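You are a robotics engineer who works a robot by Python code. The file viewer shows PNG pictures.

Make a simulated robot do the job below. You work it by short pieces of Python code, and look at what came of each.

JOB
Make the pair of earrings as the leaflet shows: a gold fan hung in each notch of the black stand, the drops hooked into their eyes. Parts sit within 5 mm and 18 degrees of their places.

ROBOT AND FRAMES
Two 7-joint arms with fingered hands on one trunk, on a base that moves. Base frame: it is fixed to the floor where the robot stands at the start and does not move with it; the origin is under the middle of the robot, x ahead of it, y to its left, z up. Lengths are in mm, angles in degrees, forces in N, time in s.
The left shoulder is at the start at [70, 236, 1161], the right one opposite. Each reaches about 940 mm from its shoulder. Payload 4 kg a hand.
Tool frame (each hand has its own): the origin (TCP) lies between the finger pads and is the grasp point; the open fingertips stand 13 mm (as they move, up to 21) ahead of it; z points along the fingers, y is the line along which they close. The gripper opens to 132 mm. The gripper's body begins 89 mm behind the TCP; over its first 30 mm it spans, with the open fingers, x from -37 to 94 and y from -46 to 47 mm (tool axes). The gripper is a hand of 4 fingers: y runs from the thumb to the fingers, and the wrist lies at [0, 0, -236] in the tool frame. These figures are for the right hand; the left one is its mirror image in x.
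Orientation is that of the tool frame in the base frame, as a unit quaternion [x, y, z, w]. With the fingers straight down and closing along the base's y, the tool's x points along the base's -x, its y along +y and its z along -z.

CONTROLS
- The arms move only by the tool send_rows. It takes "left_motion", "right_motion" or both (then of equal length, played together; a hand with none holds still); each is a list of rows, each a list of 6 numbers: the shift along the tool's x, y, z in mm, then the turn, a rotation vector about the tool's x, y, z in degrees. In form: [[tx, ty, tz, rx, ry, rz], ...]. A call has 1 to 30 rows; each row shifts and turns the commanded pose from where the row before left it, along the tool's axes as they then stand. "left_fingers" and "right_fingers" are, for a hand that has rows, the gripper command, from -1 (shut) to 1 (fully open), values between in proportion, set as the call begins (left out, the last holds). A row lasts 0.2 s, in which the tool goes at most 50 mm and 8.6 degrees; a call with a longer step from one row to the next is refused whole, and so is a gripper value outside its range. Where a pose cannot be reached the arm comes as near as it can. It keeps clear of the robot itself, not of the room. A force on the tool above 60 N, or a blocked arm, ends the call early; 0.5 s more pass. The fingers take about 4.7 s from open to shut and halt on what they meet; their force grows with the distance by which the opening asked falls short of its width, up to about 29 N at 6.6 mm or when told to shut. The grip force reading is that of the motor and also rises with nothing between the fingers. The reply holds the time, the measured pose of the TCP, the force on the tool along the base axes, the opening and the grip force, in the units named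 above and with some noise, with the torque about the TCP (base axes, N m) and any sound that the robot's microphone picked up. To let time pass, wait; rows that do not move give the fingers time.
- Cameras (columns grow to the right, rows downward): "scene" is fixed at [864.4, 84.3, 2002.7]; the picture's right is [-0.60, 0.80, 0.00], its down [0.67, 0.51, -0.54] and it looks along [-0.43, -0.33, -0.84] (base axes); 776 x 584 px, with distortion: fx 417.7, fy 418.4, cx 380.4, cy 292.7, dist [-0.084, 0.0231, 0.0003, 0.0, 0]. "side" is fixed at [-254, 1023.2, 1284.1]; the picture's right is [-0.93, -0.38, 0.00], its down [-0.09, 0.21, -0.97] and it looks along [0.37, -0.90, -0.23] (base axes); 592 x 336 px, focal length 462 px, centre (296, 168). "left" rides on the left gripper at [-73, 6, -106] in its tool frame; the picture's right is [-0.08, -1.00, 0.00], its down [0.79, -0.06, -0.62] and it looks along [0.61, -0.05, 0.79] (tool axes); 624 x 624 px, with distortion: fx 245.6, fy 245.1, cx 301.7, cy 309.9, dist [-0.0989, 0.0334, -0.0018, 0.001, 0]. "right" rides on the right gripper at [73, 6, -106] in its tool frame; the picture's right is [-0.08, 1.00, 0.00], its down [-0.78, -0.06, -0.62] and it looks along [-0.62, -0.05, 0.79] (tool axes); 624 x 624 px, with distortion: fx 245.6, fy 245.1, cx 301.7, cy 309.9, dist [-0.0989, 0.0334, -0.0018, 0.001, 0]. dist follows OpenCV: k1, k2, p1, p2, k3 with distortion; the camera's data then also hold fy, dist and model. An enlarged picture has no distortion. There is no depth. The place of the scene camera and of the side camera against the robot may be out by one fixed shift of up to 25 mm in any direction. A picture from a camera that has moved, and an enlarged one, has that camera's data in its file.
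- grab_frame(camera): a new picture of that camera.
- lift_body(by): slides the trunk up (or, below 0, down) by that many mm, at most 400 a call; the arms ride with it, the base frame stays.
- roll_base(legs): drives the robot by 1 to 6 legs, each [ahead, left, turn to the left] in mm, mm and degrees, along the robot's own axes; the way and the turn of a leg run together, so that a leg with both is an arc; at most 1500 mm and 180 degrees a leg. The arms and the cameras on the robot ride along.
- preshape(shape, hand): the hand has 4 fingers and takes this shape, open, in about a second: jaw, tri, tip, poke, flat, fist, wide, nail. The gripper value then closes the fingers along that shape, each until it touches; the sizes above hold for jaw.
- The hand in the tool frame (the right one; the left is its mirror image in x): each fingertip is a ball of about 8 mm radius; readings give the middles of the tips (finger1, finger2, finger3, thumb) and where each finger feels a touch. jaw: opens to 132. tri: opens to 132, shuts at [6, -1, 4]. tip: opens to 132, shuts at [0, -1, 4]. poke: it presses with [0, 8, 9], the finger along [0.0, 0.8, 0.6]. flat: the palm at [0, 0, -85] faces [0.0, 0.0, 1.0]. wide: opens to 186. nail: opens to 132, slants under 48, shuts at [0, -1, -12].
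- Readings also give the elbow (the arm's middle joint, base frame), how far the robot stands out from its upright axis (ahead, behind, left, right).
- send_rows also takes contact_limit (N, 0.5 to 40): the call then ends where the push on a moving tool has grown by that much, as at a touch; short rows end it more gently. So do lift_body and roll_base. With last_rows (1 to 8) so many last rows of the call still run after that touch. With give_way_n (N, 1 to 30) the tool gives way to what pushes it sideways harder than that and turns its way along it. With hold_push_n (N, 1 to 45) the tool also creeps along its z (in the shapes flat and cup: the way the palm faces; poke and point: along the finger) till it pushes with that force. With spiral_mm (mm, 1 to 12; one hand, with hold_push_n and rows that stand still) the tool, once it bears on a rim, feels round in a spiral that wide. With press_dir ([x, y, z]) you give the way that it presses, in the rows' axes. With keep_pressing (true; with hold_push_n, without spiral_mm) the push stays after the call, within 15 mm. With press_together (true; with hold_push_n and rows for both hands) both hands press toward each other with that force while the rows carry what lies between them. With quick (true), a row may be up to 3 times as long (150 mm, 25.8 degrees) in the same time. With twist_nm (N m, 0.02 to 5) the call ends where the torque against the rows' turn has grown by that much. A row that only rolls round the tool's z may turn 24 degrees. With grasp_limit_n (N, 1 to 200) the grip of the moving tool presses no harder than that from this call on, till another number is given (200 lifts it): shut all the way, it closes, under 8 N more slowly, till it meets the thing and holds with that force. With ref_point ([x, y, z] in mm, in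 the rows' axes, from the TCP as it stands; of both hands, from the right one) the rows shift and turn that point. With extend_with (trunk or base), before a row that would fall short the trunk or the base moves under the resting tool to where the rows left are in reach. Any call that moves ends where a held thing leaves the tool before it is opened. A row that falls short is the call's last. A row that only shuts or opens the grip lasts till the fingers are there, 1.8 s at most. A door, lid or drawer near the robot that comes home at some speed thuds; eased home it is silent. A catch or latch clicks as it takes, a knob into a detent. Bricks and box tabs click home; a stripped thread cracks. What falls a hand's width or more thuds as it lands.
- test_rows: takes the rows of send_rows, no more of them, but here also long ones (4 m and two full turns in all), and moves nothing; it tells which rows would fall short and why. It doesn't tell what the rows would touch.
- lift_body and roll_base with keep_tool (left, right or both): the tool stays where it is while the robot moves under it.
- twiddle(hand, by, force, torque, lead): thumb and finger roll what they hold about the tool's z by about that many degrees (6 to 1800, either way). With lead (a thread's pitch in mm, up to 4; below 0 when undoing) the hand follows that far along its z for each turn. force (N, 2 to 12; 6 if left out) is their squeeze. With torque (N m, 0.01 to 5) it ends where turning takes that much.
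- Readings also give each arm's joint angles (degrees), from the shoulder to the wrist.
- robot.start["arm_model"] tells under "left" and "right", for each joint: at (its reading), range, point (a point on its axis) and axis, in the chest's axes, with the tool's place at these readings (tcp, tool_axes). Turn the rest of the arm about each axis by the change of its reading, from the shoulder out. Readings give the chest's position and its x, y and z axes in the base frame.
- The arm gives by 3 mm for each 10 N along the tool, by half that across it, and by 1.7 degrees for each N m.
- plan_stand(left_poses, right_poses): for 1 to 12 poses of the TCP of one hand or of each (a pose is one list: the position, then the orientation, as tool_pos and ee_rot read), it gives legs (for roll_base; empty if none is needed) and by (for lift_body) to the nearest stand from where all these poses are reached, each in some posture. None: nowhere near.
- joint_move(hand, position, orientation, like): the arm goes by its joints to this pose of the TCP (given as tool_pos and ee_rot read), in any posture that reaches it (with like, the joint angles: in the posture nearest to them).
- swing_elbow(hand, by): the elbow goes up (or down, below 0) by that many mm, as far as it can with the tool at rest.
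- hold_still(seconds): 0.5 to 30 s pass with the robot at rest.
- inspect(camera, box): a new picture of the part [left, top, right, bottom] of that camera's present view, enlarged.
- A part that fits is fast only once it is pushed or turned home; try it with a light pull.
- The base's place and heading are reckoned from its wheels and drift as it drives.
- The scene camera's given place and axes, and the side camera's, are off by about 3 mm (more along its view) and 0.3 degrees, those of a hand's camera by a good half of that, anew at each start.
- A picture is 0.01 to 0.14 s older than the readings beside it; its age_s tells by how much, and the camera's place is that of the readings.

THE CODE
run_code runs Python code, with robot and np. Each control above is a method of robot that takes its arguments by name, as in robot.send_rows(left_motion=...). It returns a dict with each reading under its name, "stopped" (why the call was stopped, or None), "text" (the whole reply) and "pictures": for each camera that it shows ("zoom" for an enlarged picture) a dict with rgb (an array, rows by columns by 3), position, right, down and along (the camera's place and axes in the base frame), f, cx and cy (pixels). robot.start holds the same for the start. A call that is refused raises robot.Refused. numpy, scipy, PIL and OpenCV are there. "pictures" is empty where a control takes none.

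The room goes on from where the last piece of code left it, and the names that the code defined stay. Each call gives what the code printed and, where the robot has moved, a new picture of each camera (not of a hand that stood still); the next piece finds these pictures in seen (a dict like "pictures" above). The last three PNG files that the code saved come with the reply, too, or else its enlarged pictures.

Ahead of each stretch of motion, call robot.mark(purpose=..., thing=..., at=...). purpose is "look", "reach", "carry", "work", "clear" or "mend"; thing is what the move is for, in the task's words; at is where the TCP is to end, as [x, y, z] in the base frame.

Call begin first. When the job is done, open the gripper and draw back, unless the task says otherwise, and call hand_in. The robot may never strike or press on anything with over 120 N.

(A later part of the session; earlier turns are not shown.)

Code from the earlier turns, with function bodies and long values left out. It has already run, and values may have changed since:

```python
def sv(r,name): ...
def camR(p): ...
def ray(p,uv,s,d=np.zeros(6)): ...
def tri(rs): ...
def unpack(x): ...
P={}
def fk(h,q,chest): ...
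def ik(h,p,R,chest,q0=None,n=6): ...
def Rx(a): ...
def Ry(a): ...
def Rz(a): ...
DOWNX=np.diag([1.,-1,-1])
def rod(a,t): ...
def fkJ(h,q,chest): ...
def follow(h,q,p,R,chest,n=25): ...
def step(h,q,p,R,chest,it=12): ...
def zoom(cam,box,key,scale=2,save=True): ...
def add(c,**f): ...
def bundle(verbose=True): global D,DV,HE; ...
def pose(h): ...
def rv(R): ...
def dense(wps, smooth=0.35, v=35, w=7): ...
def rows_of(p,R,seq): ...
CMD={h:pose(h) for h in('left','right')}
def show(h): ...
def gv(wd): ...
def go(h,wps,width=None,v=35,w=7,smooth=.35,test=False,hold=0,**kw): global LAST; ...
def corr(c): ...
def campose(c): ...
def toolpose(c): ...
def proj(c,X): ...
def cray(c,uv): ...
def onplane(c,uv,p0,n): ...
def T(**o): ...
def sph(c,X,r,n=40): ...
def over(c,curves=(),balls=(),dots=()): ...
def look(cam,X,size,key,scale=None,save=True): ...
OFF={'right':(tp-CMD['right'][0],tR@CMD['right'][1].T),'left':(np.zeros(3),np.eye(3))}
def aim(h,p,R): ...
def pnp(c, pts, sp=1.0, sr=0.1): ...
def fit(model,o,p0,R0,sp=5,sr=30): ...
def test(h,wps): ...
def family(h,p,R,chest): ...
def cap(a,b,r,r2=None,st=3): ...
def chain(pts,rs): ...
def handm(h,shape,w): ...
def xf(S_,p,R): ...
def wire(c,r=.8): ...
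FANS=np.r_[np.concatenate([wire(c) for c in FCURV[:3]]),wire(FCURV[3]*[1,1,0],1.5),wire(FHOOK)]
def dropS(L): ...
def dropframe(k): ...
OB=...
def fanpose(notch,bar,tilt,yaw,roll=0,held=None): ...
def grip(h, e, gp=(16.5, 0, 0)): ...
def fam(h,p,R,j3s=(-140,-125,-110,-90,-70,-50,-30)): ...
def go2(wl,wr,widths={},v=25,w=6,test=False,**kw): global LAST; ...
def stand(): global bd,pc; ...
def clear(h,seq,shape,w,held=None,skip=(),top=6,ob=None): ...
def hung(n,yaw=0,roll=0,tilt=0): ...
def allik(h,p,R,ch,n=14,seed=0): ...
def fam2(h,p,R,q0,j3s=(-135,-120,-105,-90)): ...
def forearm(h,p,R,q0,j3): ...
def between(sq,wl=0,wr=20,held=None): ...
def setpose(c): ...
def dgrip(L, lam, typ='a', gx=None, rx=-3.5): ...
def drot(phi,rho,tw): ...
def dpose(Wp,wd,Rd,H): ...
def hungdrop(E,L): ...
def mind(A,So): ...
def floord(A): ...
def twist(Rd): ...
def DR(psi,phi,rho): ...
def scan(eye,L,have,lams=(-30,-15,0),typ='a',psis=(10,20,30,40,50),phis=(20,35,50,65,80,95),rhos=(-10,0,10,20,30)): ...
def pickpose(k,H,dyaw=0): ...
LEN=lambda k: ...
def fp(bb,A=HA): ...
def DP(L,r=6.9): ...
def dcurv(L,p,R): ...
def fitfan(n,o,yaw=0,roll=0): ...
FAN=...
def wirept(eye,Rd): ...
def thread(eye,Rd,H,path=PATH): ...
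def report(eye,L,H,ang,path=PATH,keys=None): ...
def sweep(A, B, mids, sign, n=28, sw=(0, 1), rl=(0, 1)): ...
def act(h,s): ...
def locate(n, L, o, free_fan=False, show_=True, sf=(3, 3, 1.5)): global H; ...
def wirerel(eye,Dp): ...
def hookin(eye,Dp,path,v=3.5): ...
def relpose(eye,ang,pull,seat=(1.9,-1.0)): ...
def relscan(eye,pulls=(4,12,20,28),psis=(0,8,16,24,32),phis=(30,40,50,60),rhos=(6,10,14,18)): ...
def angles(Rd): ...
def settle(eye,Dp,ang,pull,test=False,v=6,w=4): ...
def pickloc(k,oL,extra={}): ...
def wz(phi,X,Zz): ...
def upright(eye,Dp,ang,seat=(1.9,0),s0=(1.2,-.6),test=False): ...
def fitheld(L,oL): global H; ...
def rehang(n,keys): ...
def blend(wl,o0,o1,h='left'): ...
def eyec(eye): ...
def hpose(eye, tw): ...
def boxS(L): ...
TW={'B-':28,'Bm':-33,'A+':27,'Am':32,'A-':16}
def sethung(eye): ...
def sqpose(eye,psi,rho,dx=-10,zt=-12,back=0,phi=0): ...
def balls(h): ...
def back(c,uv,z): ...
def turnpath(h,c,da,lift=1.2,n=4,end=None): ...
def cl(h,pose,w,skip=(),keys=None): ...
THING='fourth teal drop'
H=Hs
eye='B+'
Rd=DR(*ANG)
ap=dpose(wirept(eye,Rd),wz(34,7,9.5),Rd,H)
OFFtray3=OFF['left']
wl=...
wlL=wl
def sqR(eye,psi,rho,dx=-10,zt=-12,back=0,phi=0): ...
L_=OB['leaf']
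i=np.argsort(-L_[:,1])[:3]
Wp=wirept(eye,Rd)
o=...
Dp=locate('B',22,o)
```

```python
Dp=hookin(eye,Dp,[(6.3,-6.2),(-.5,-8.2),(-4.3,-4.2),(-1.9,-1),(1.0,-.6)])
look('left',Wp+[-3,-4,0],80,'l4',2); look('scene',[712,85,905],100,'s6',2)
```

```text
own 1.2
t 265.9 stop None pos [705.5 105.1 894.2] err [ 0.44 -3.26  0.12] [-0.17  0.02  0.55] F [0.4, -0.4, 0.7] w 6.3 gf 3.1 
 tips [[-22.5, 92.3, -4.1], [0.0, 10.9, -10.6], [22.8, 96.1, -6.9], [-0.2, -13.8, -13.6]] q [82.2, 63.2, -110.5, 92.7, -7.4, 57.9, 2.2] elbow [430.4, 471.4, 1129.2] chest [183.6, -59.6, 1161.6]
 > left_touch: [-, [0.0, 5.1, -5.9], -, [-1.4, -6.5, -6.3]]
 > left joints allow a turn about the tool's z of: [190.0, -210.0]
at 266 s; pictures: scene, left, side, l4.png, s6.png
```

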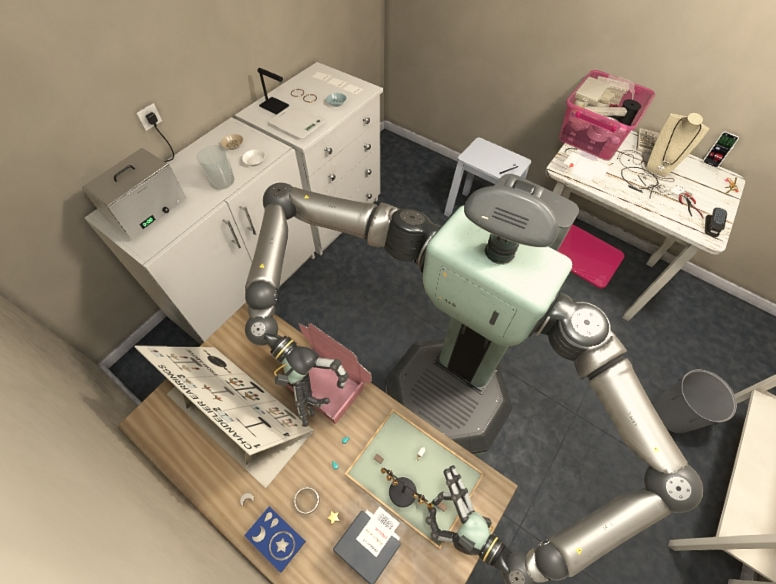

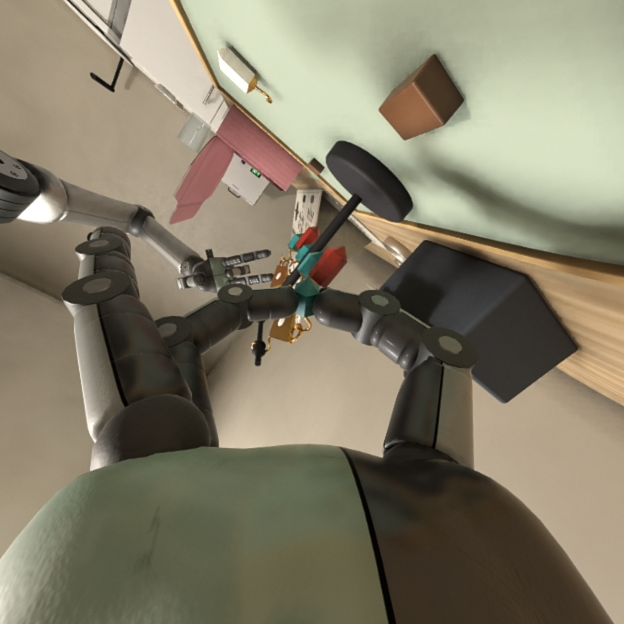

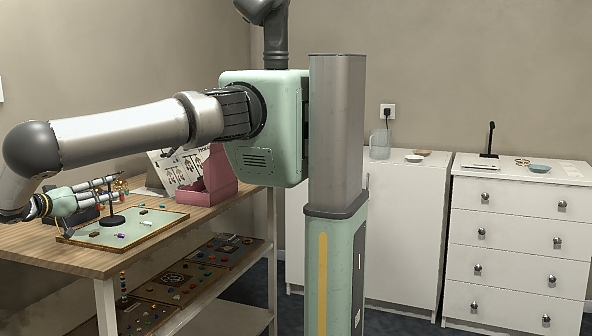

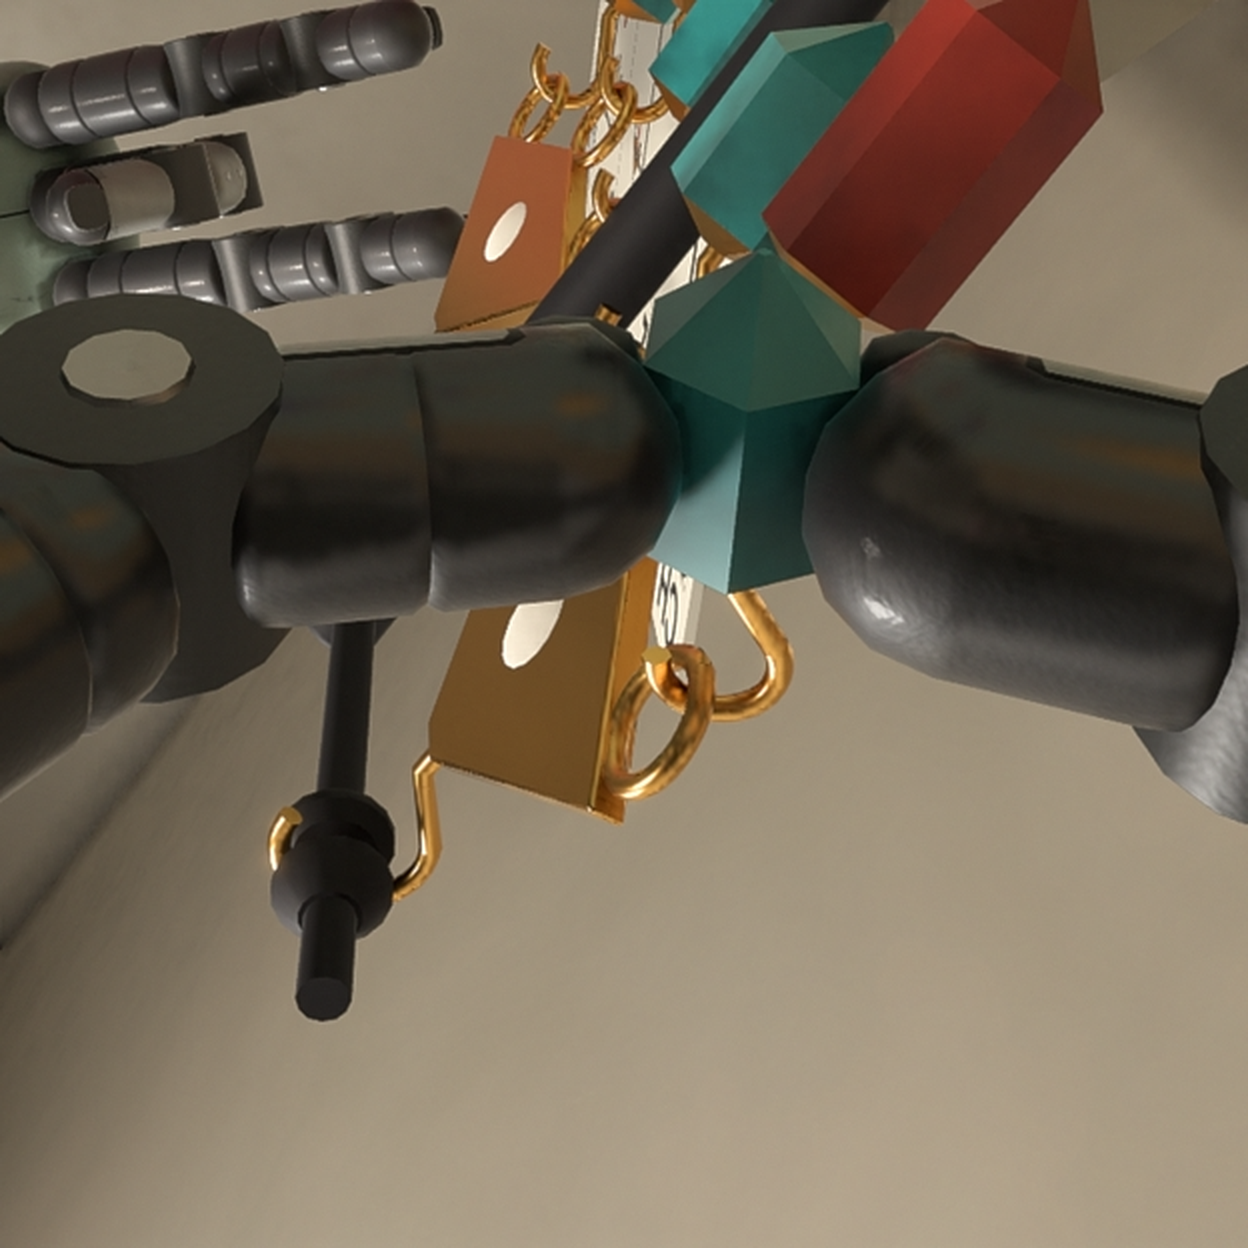

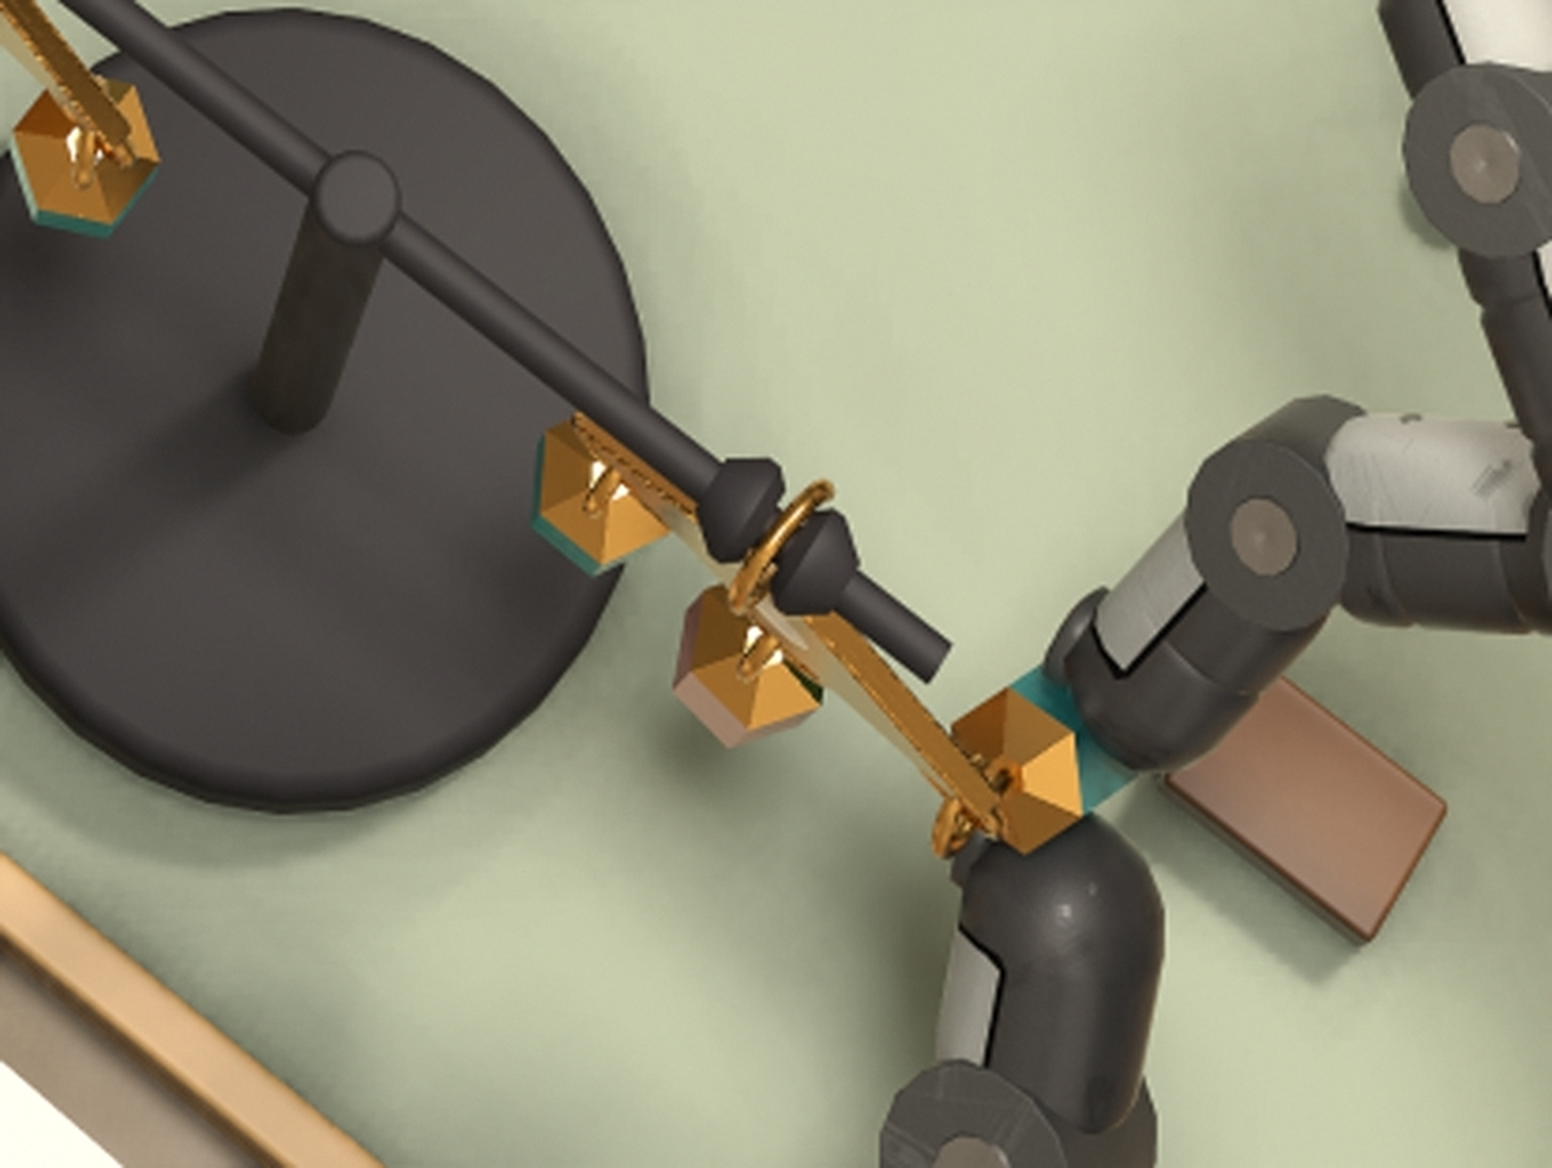

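```python
a0=np.array(angles(Dp[1])); a1=np.array([-4,7,14.5]); F0=FAN['B']; piv=F0[0]+F0[1]@np.array([48.6,0,0])
ups=[]
for s in (0.25,0.5,0.75,1):
    Q=Rx(-7.8*s); FAN['B']=(piv+Q@(F0[0]-piv),Q@F0[1]); Rd_=DR(*(a0+(a1-a0)*s))
    ups.append(dpose(wirept(eye,Rd_),(1.0+0.3*s,-0.6*(1-s)),Rd_,H))
OB['hungB']=xf(FANS,*FAN['B'])
for e in TW: sethung(e)
print(act('left',CMD['left'])[0],[u[0].round(1) for u in ups],twist(Rd_))
print(cl('left',ups[-1],8)[:5],cl('left',ups[-1],22)[:3])
```

```text
[705.29 108.22 895.86] [array([707.1, 107.4, 893.7]), array([709.1, 106.3, 891.8]), array([711.2, 105. , 890.2]), array([713.4, 103.6, 888.8])] (np.float64(-3.108396193081097), np.float64(16.068552985514888))
[(15.2, 'thumb-hungB'), (16.7, 'fing-hungB'), (17.6, 'thumb-hungBm'), (19.2, 'fing-hungBm'), (19.3, 'cam-floor')] [(19.2, 'thumb-hungB'), (19.2, 'thumb-hungBm'), (19.3, 'cam-floor')]
at 266 s; pictures: none, as the robot has not moved
```

```python
a1=np.array([-3,8,9.0]); ups=[]
for s in (0.25,0.5,0.75,1):
    Q=Rx(-7.8*s); FAN['B']=(piv+Q@(F0[0]-piv),Q@F0[1]); Rd_=DR(*(a0+(a1-a0)*s))
    ups.append(dpose(wirept(eye,Rd_),(1.0,-0.6*(1-s)),Rd_,H))
c=cl('left',ups[-1],8); print(c[:5]); assert c[0][0]>5
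robot.mark(purpose='carry',thing=THING,at=[float(x) for x in ups[-1][0]])
r=go('left',[aim('left',*u) for u in ups],v=4,w=3.5)
look('left',Wp+[-3,-8,-4],90,'l4',2); look('scene',[712,85,905],100,'s6',2)
```

```text
[(7.2, 'cam-floor'), (14.9, 'thumb-hungB'), (15.2, 'thumb-hungBm'), (16.4, 'fing-hungB'), (17.0, 'fing-hungBm')]
t 268.2 stop None pos [713.6  99.  887.2] err [ 0.87 -2.1  -0.19] [-0.34  0.18  0.44] F [-0.1, -0.9, 0.5] w 5.6 gf 3.0 
 tips [[-23.4, 90.9, -3.1], [-0.2, 10.7, -10.1], [23.1, 91.2, -2.7], [0.1, -14.4, -11.6]] q [78.2, 56.7, -111.4, 83.1, 3.4, 68.3, -18.4] elbow [459.0, 450.2, 1104.7] chest [183.8, -59.7, 1161.6]
 > left_touch: [-, [-0.8, 5.2, -5.8], -, [0.3, -7.6, -6.6]]
 > left joints allow a turn about the tool's z of: [190.0, -240.0]
at 268 s; pictures: scene, left, side, l4.png, s6.png
```

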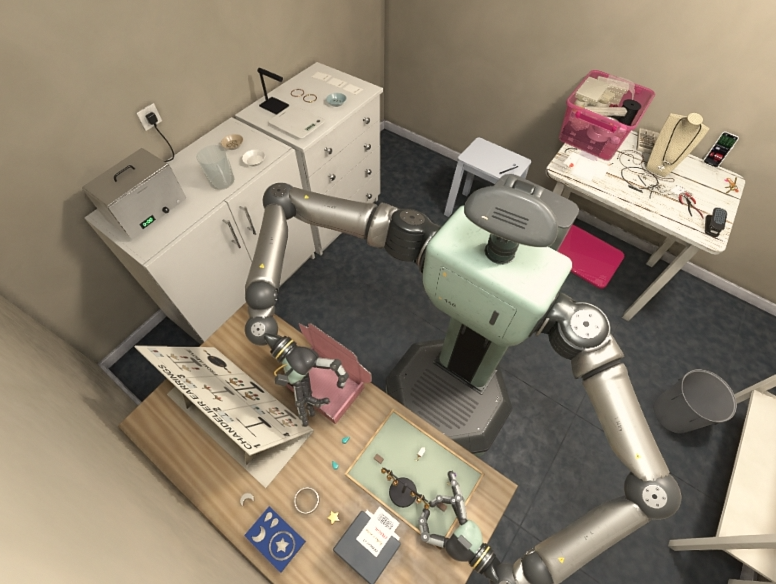

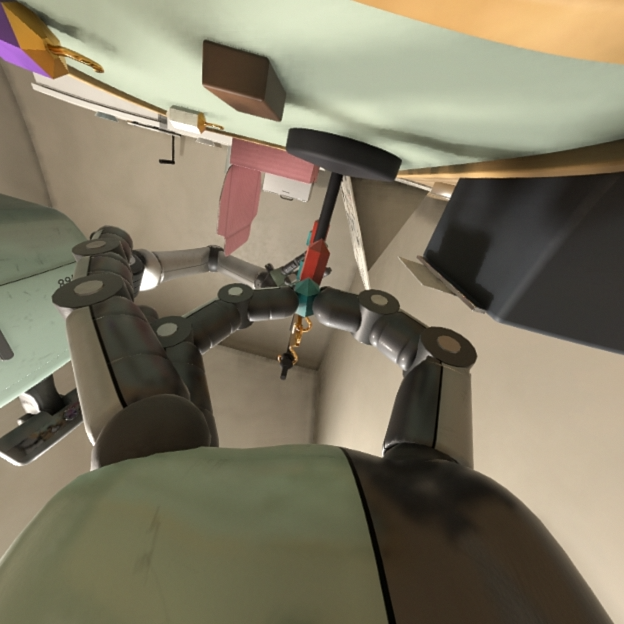

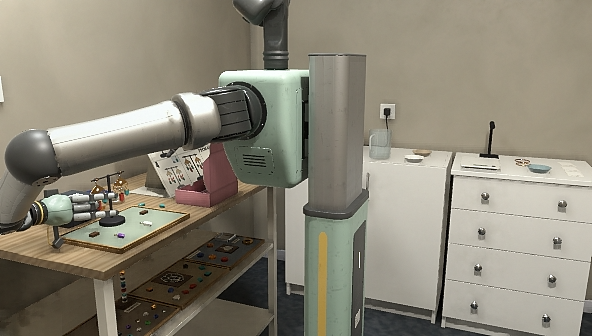

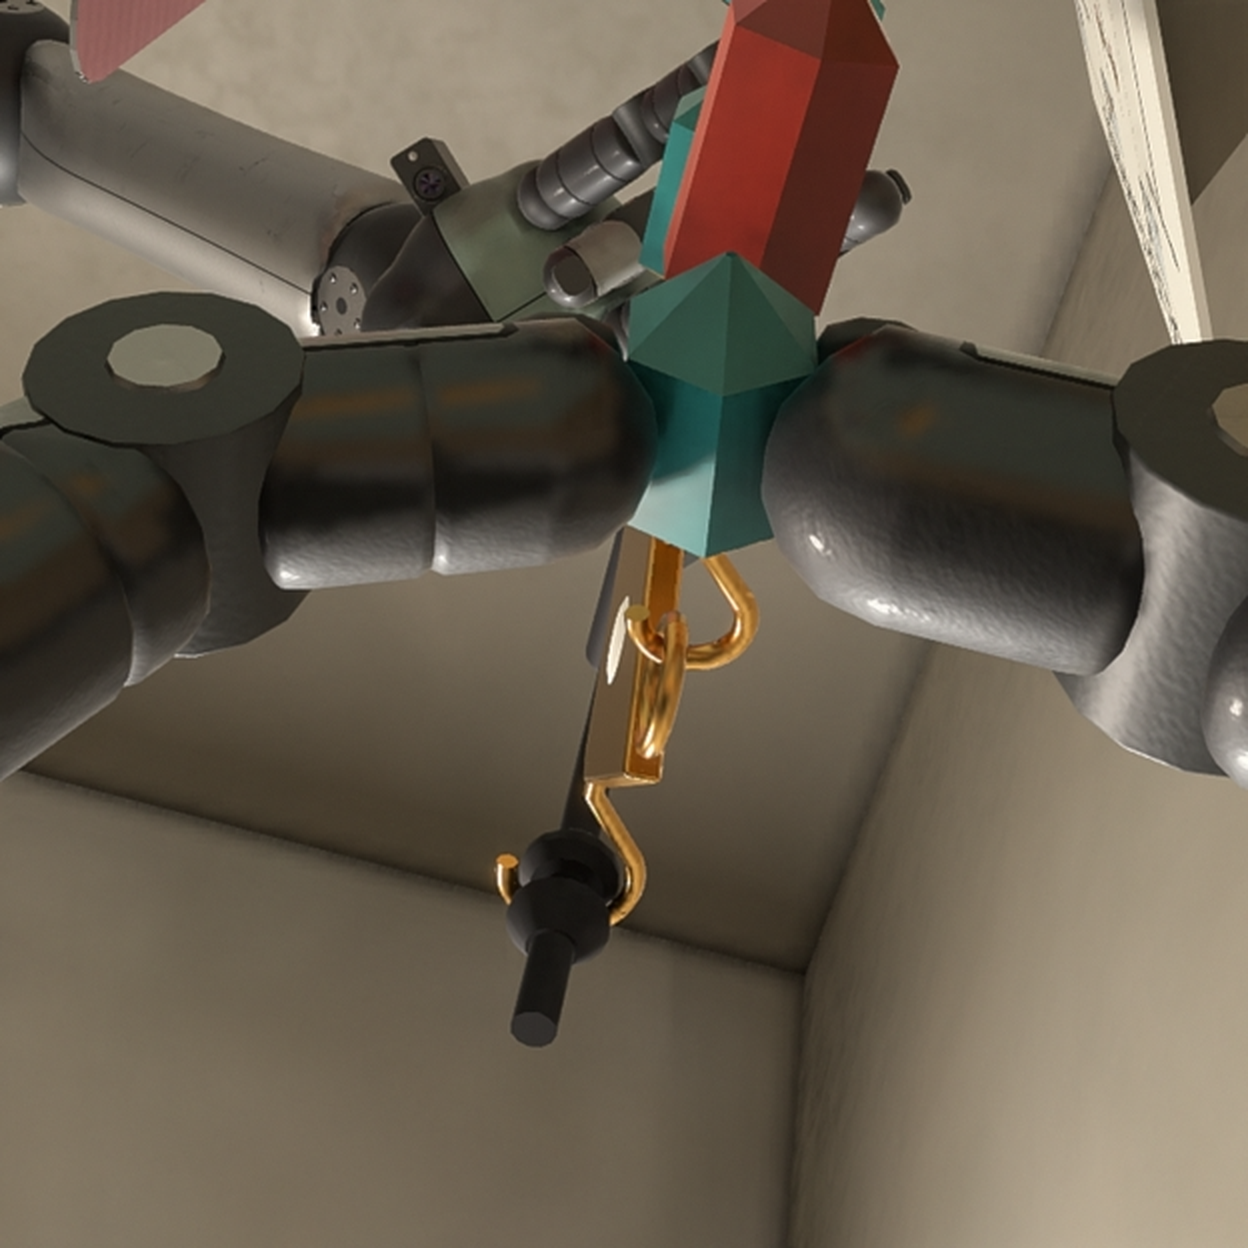

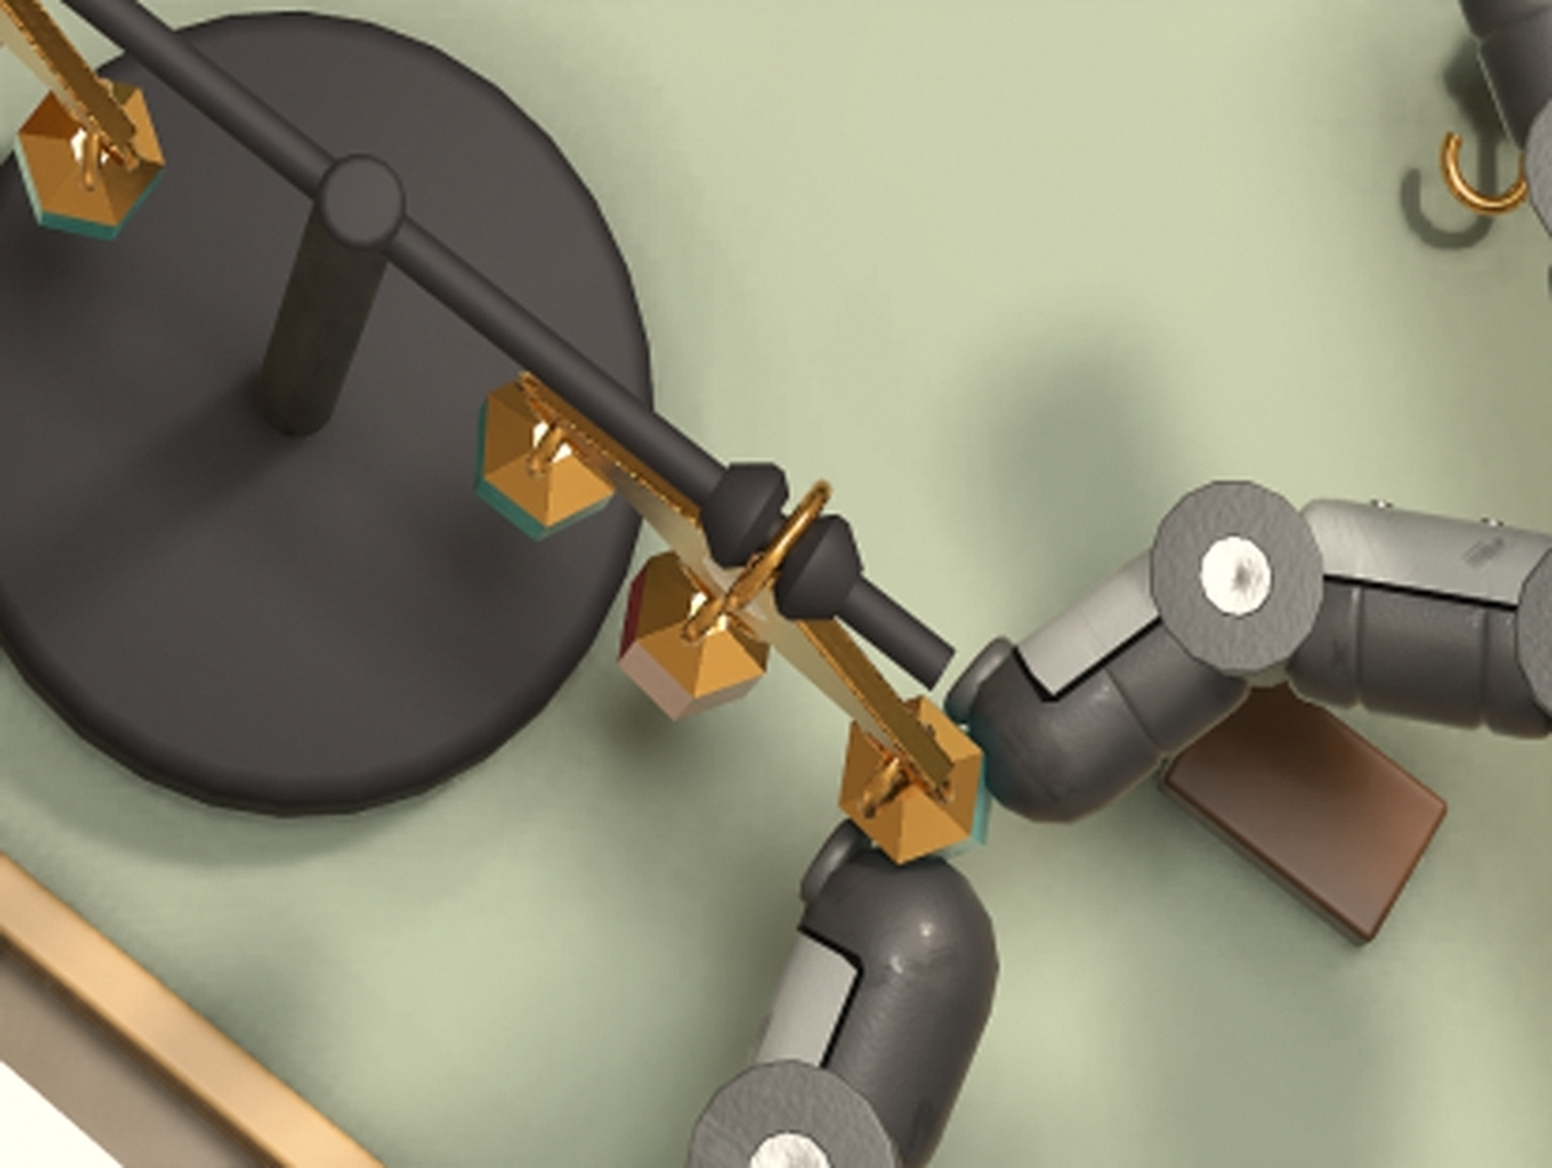

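```python
c0=CMD['left']; tgt=c0[0]+np.array([1,30,6.])
robot.mark(purpose='clear',thing=THING,at=[float(x) for x in tgt])
r=go('left',[c0],width=24,hold=2)
look('scene',[712,85,905],100,'s6',2)
```

```text
t 270.4 stop None pos [713.6  99.1 887.4] err [ 0.87 -2.    0.01] [-0.22  0.29  0.44] F [-0.4, -0.4, 1.0] w 23.2 gf 0.1 
 tips [[-23.1, 102.0, -12.6], [-0.2, 19.7, -11.4], [23.1, 101.8, -11.7], [0.0, -21.0, -12.3]] q [78.2, 56.8, -111.4, 83.1, 3.4, 68.3, -18.3] elbow [457.5, 451.9, 1108.3] chest [183.7, -59.7, 1161.6]
 > left_mean force: [-0.06, -0.21, -0.07]
 > right_mean force: [0.01, -0.13, 0.0]
 > left joints allow a turn about the tool's z of: [190.0, -240.0]
at 270 s; pictures: scene, left, side, s6.png
```

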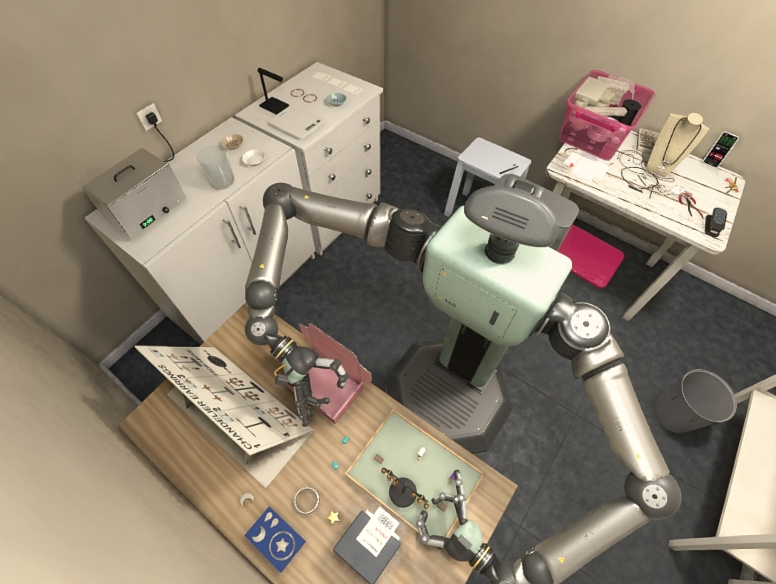

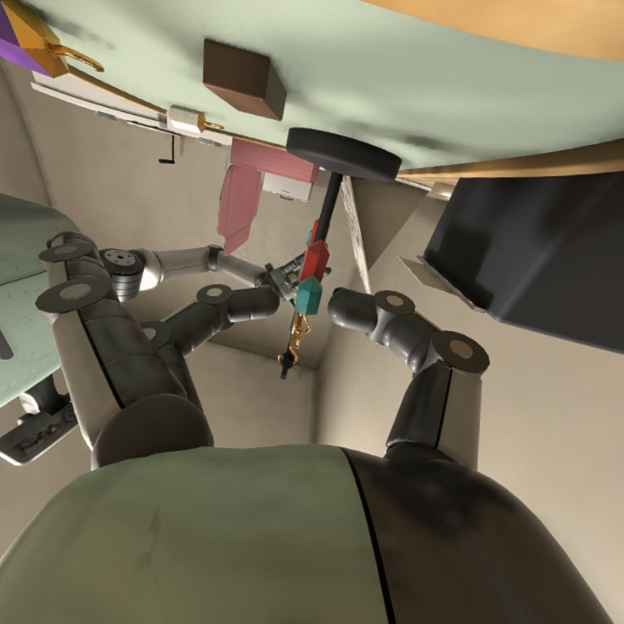

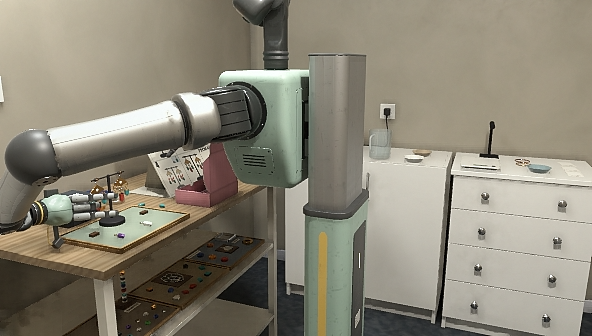

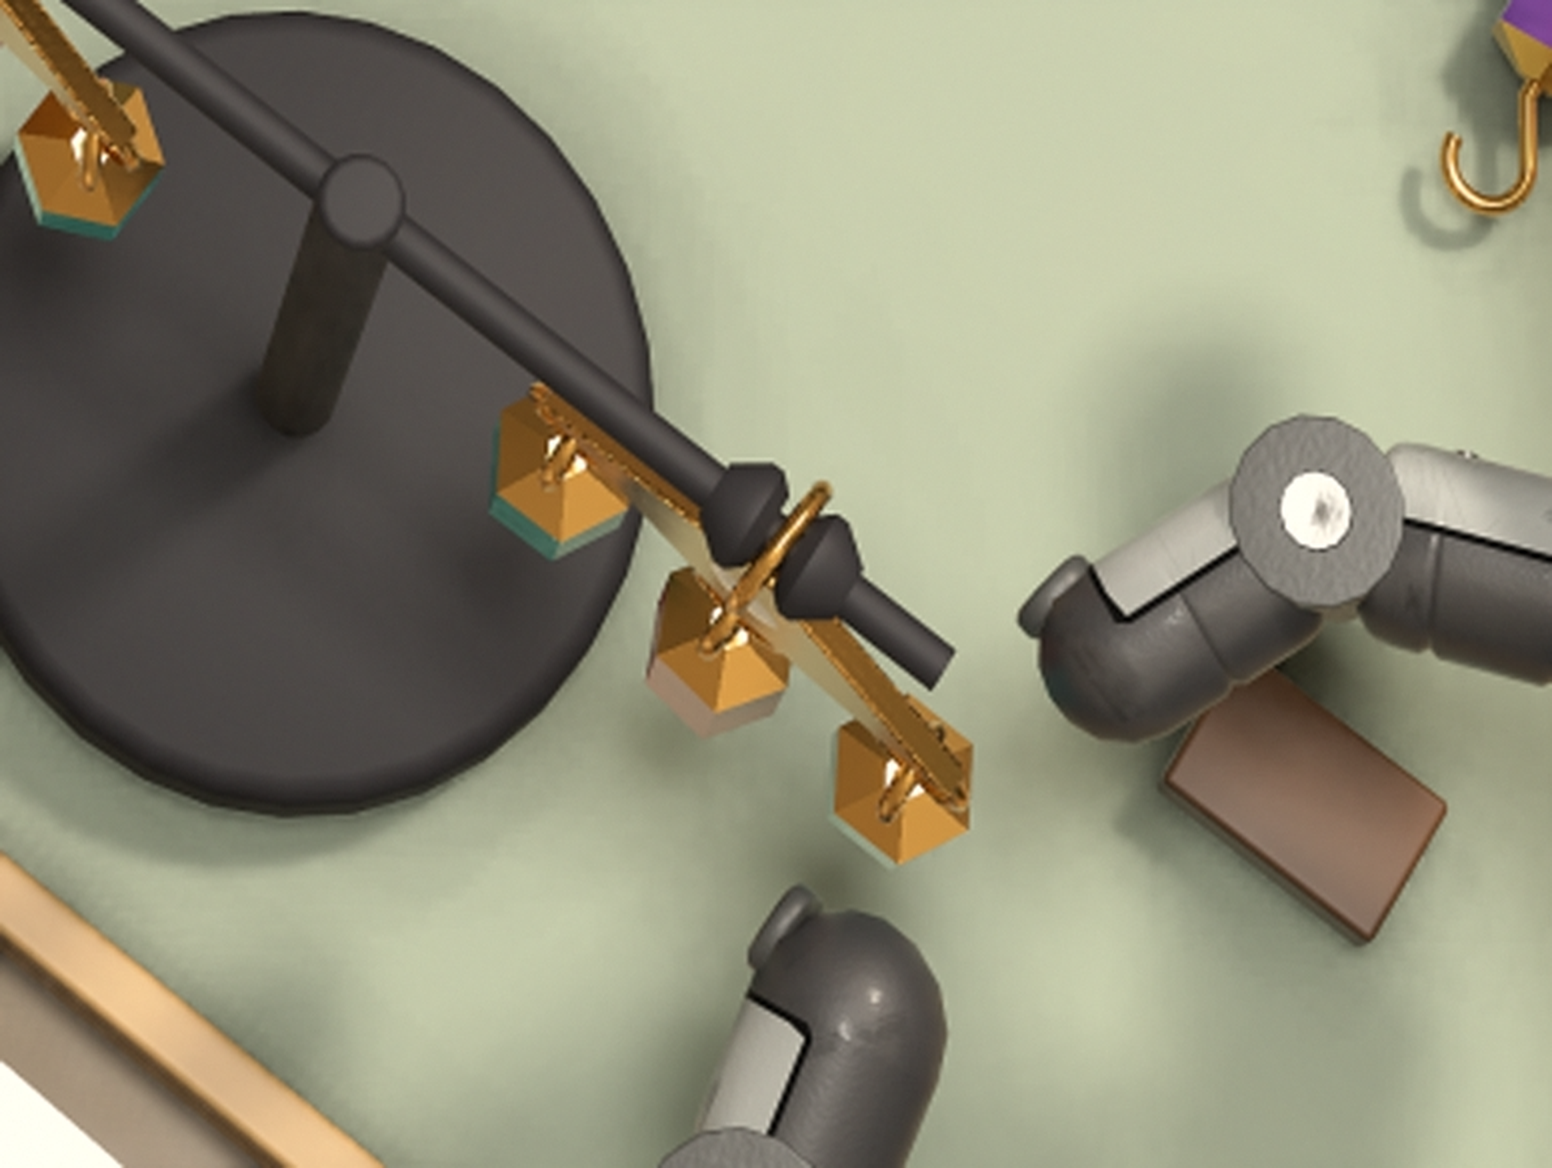

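```python
sh=np.array([0,0.55,0])
for k in ('post','endA','endB','nA','nB'): P[k]=P[k]+sh
FAN['A']=hung('nA',-8.7,0,0); FAN['B']=hung('nB',-6.2,0,0)
for n in 'AB': OB['hung'+n]=xf(FANS,*FAN[n])
TW['B+']=0
for e in TW: sethung(e)
RH=OB.pop('RH')
AL=act('left',CMD['left']); AR=act('right',CMD['right']); print(OFF['right'][0],AR)
L1=(AL[0]+[0,24,6],AL[1]); L2=(np.array([655.,175,965]),DR(15,45,15)@DOWNX.T)
wl=[L1]+sweep(L1,L2,[(0.35,L1[0]+[-10,26,18])],0,n=10)
clear('left',dense([AL]+wl,v=3,w=3),'nail',23)
preR=sqR('A-',5,27,back=28)
for sign in (1,-1):
    wr=sweep(AR,preR,[(0.45,np.array([680.,-145,1005])),(0.8,preR[0]+[-6,-35,45])],sign,rl=(0.0,0.85),sw=(0.1,0.95))
    clear('right',dense([AR]+wr,v=5,w=4),'nail',36)
    _=go('right',[aim('right',*w) for w in wr],v=24,w=8.4,test=True)
```

```text
[-1.06  4.2   2.88] (array([ 663.94, -200.8 , 1042.88]), array([[ 0.72,  0.69, -0.  ],
       [ 0.24, -0.25,  0.94],
       [ 0.65, -0.68, -0.35]]))
swing 23 roll -40
46 [('thumb-hungB+', 3.5, 0), ('cam-floor', 7.6, 0), ('fing-hungB+', 8.1, 0), ('thumb-hungBm', 18.4, 0), ('thumb-hungB', 19.5, 0), ('fing-hungB', 19.8, 0)]
swing 8 roll 132
51 [('thumb-hungA-', 18.9, 50), ('fing-hungA-', 23.6, 50), ('thumb-hungA', 30.9, 48), ('fing-hungA', 35.3, 49), ('thumb-hungAm', 35.3, 50), ('fing-hungAm', 41.4, 50)]
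19 every row is in reach
right fingertips at the last pose, as now bent (base frame): [[612.0, -76.0, 864.0], [682.0, -59.0, 884.0], [609.0, -57.0, 905.0], [744.0, -54.0, 884.0]]
swing 8 roll -228
67 [('thumb-hungA-', 18.9, 66), ('fing-hungA-', 23.6, 66), ('thumb-hungA', 30.9, 64), ('fing-hungA', 35.3, 65), ('thumb-hungAm', 35.3, 66), ('cam-pink', 38.0, 37)]
30 right hand would fall short: row 5, 6, 7, 8, 9, 10, 11, 12, 13, 14, 15, 16, 17, 18, 19, 20, 21, 22, 23, 24, 25, 26, 27, 28 (row 5: joint 3, 7 at its end (1 is at the shoulder); short by 4.0 mm and 9.0 degrees; another posture of the arm reaches the last pose; with extend_with the robot looks for a place from which the rows are in reach)
right fingertips at the last pose, as now bent (base frame): [[612.0, -76.0, 864.0], [682.0, -58.0, 884.0], [609.0, -57.0, 906.0], [744.0, -53.0, 885.0]]
at 270 s; pictures: scene, side
```

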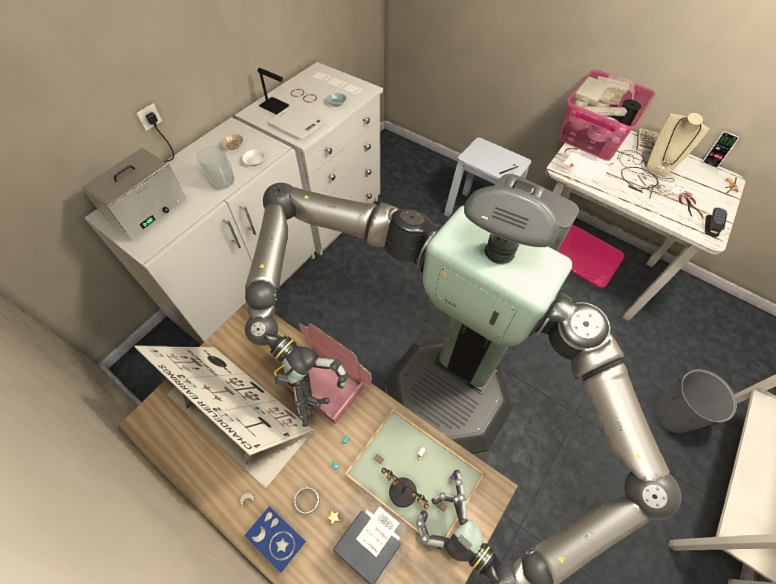

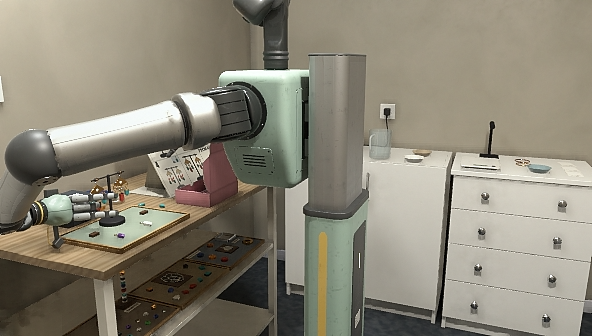

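```python
wr=sweep(AR,preR,[(0.45,np.array([680.,-145,1005])),(0.8,preR[0]+[-6,-35,45])],1,rl=(0.0,0.85),sw=(0.1,0.95))
q=[106,74,-110,114,-22,47,-154]
for w in wr[2::5]:
    out=[]
    for j3 in (-95,-110,-125):
        f=forearm('right',*w,q,j3); out.append(f)
    q=out[1][0]; print([o_[1] for o_ in out],q)
for e,psi in (('A+',15),('A+',-25),('A-',12),('A-',-22)):
    print(e,psi,[forearm('right',*sqR(e,psi,27),q,j3)[1] for j3 in (-95,-110,-125)])
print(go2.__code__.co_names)
_=go2([aim('left',*w) for w in wl],[aim('right',*w) for w in wr],v=22,w=8,test=True)
```

```text
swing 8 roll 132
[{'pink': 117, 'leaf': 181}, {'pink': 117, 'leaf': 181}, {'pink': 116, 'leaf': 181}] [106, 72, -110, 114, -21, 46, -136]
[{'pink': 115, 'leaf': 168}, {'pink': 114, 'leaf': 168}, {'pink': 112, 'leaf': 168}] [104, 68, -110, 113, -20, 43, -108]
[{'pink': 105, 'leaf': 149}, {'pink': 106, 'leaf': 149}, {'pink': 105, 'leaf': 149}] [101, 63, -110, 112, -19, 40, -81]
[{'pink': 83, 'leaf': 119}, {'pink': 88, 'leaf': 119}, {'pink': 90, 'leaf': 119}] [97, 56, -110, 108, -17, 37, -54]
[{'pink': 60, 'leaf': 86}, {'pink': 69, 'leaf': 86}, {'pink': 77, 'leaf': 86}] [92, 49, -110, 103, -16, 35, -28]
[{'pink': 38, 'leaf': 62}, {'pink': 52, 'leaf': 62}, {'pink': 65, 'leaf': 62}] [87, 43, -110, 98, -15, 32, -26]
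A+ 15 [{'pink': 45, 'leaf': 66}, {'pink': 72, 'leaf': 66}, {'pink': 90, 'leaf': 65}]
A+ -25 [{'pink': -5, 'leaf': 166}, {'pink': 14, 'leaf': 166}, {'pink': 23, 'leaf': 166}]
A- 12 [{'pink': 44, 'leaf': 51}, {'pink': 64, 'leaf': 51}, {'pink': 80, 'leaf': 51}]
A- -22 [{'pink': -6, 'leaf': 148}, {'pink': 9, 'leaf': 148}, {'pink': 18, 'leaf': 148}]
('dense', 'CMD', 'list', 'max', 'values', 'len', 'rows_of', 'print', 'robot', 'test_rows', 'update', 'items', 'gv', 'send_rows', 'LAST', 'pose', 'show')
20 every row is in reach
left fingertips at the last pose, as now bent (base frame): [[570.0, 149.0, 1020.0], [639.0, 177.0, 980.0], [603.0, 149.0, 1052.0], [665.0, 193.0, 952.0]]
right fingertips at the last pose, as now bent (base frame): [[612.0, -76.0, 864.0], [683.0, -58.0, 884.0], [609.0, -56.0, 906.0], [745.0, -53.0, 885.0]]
at 270 s; pictures: scene, side
```

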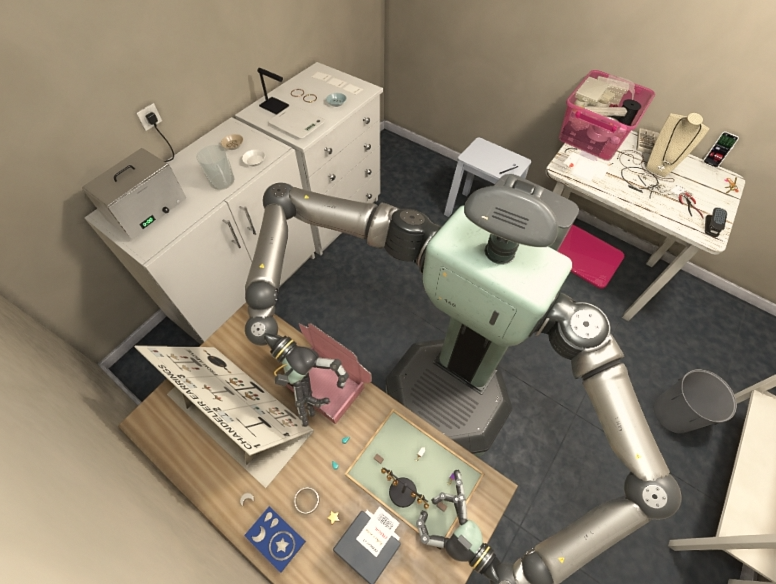

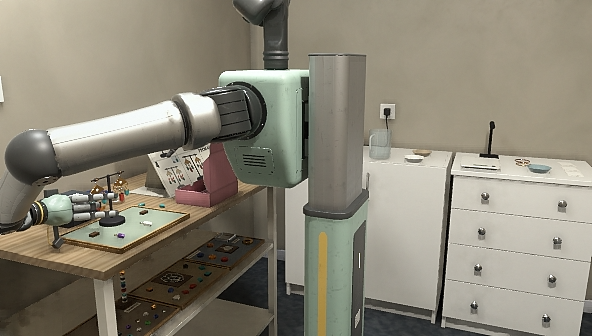

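```python
RHO=33
for e,psi in (('A+',-18),('Am',-18),('A-',-15)):
    print(e,psi,[forearm('right',*sqR(e,psi,RHO),q,j3)[1]['pink'] for j3 in (-95,-110,-125)],cl('right',sqR(e,psi,RHO),10,skip=('hung'+e,))[:3])
preR=sqR('A-',3,RHO,back=28)
wr=sweep(AR,preR,[(0.45,np.array([680.,-145,1005])),(0.8,preR[0]+[-6,-35,45])],1,rl=(0.0,0.85),sw=(0.1,0.95))
clear('right',dense([AR]+wr,v=5,w=4),'nail',34)
r=go('left',[aim('left',*L1)],v=8)
robot.mark(purpose='reach',thing='inner teal drop on the right fan',at=[float(x) for x in sqR('A+',15,RHO)[0]])
r=go2([aim('left',*w) for w in wl[1:]],[aim('right',*w) for w in wr],widths={'right':32},v=22,w=8)
look('right',hpose('A-',0)[0]+[0,0,5],130,'r12',2); look('scene',[715,-15,895],110,'s6',2)
```

```text
A+ -18 [28, 48, 55] [(5.6, 'thumb-hungAm'), (9.4, 'fing-post'), (12.9, 'fing-hungAm')]
Am -18 [20, 39, 47] [(4.1, 'thumb-hungA-'), (6.8, 'fing-hungA+'), (9.9, 'thumb-hungA+')]
A- -15 [26, 44, 52] [(7.8, 'fing-hungAm'), (9.2, 'thumb-hungAm'), (14.8, 'thumb-hungA')]
swing 13 roll 133
52 [('thumb-hungA-', 19.1, 51), ('fing-hungA-', 22.2, 51), ('thumb-hungA', 31.0, 49), ('fing-hungA', 34.2, 50), ('thumb-hungAm', 35.6, 51), ('fing-hungAm', 40.1, 51)]
t 271.7 stop None pos [712.3 123.  893.3] err [-0.43 -2.1  -0.09] [-0.22  0.29  0.44] F [-0.3, -1.2, 0.4] w 23.2 gf 0.0 
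 tips [[-23.1, 102.0, -12.6], [-0.2, 19.7, -11.4], [23.1, 101.8, -11.7], [0.0, -21.0, -12.3]] q [79.1, 58.6, -111.8, 82.2, 2.7, 71.2, -18.6] elbow [449.4, 457.2, 1110.5] chest [183.7, -59.6, 1161.6]
 > left joints allow a turn about the tool's z of: [200.0, -250.0]
t 276.7 stop None pos [655.8 175.8 962.8] err [ 1.03  0.65 -0.42] [-0.49  0.16  0.25] F [-0.2, -1.0, 0.1] w 23.2 gf 0.0 
 tips [[-23.1, 102.0, -12.6], [-0.2, 19.7, -11.4], [23.1, 101.8, -11.7], [0.0, -21.0, -12.3]] q [84.9, 89.1, -104.3, 115.1, -12.5, 44.6, 17.2] elbow [282.3, 521.6, 1152.0] chest [183.1, -59.3, 1163.4]
 > left joints allow a turn about the tool's z of: [190.0, -150.0]
 > right joints allow a turn about the tool's z of: [220.0, -160.0]
t 276.7 stop None pos [712.9 -46.1 875.7] err [ 1.77  3.53 -2.69] [ 0.06  0.1  -0.02] F [-0.1, 0.2, -0.1] w 31.7 gf 0.1 
 tips [[22.8, 99.8, -10.9], [0.2, 24.0, -10.7], [-23.1, 101.5, -11.8], [-0.4, -25.5, -13.1]] q [84.0, 43.0, -100.4, 99.4, -28.3, 26.2, -28.4] elbow [524.8, -509.5, 1130.9] chest [183.1, -59.3, 1163.4]
 > left joints allow a turn about the tool's z of: [190.0, -150.0]
 > right joints allow a turn about the tool's z of: [220.0, -160.0]
at 277 s; pictures: scene, right, left, side, r12.png, s6.png
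```

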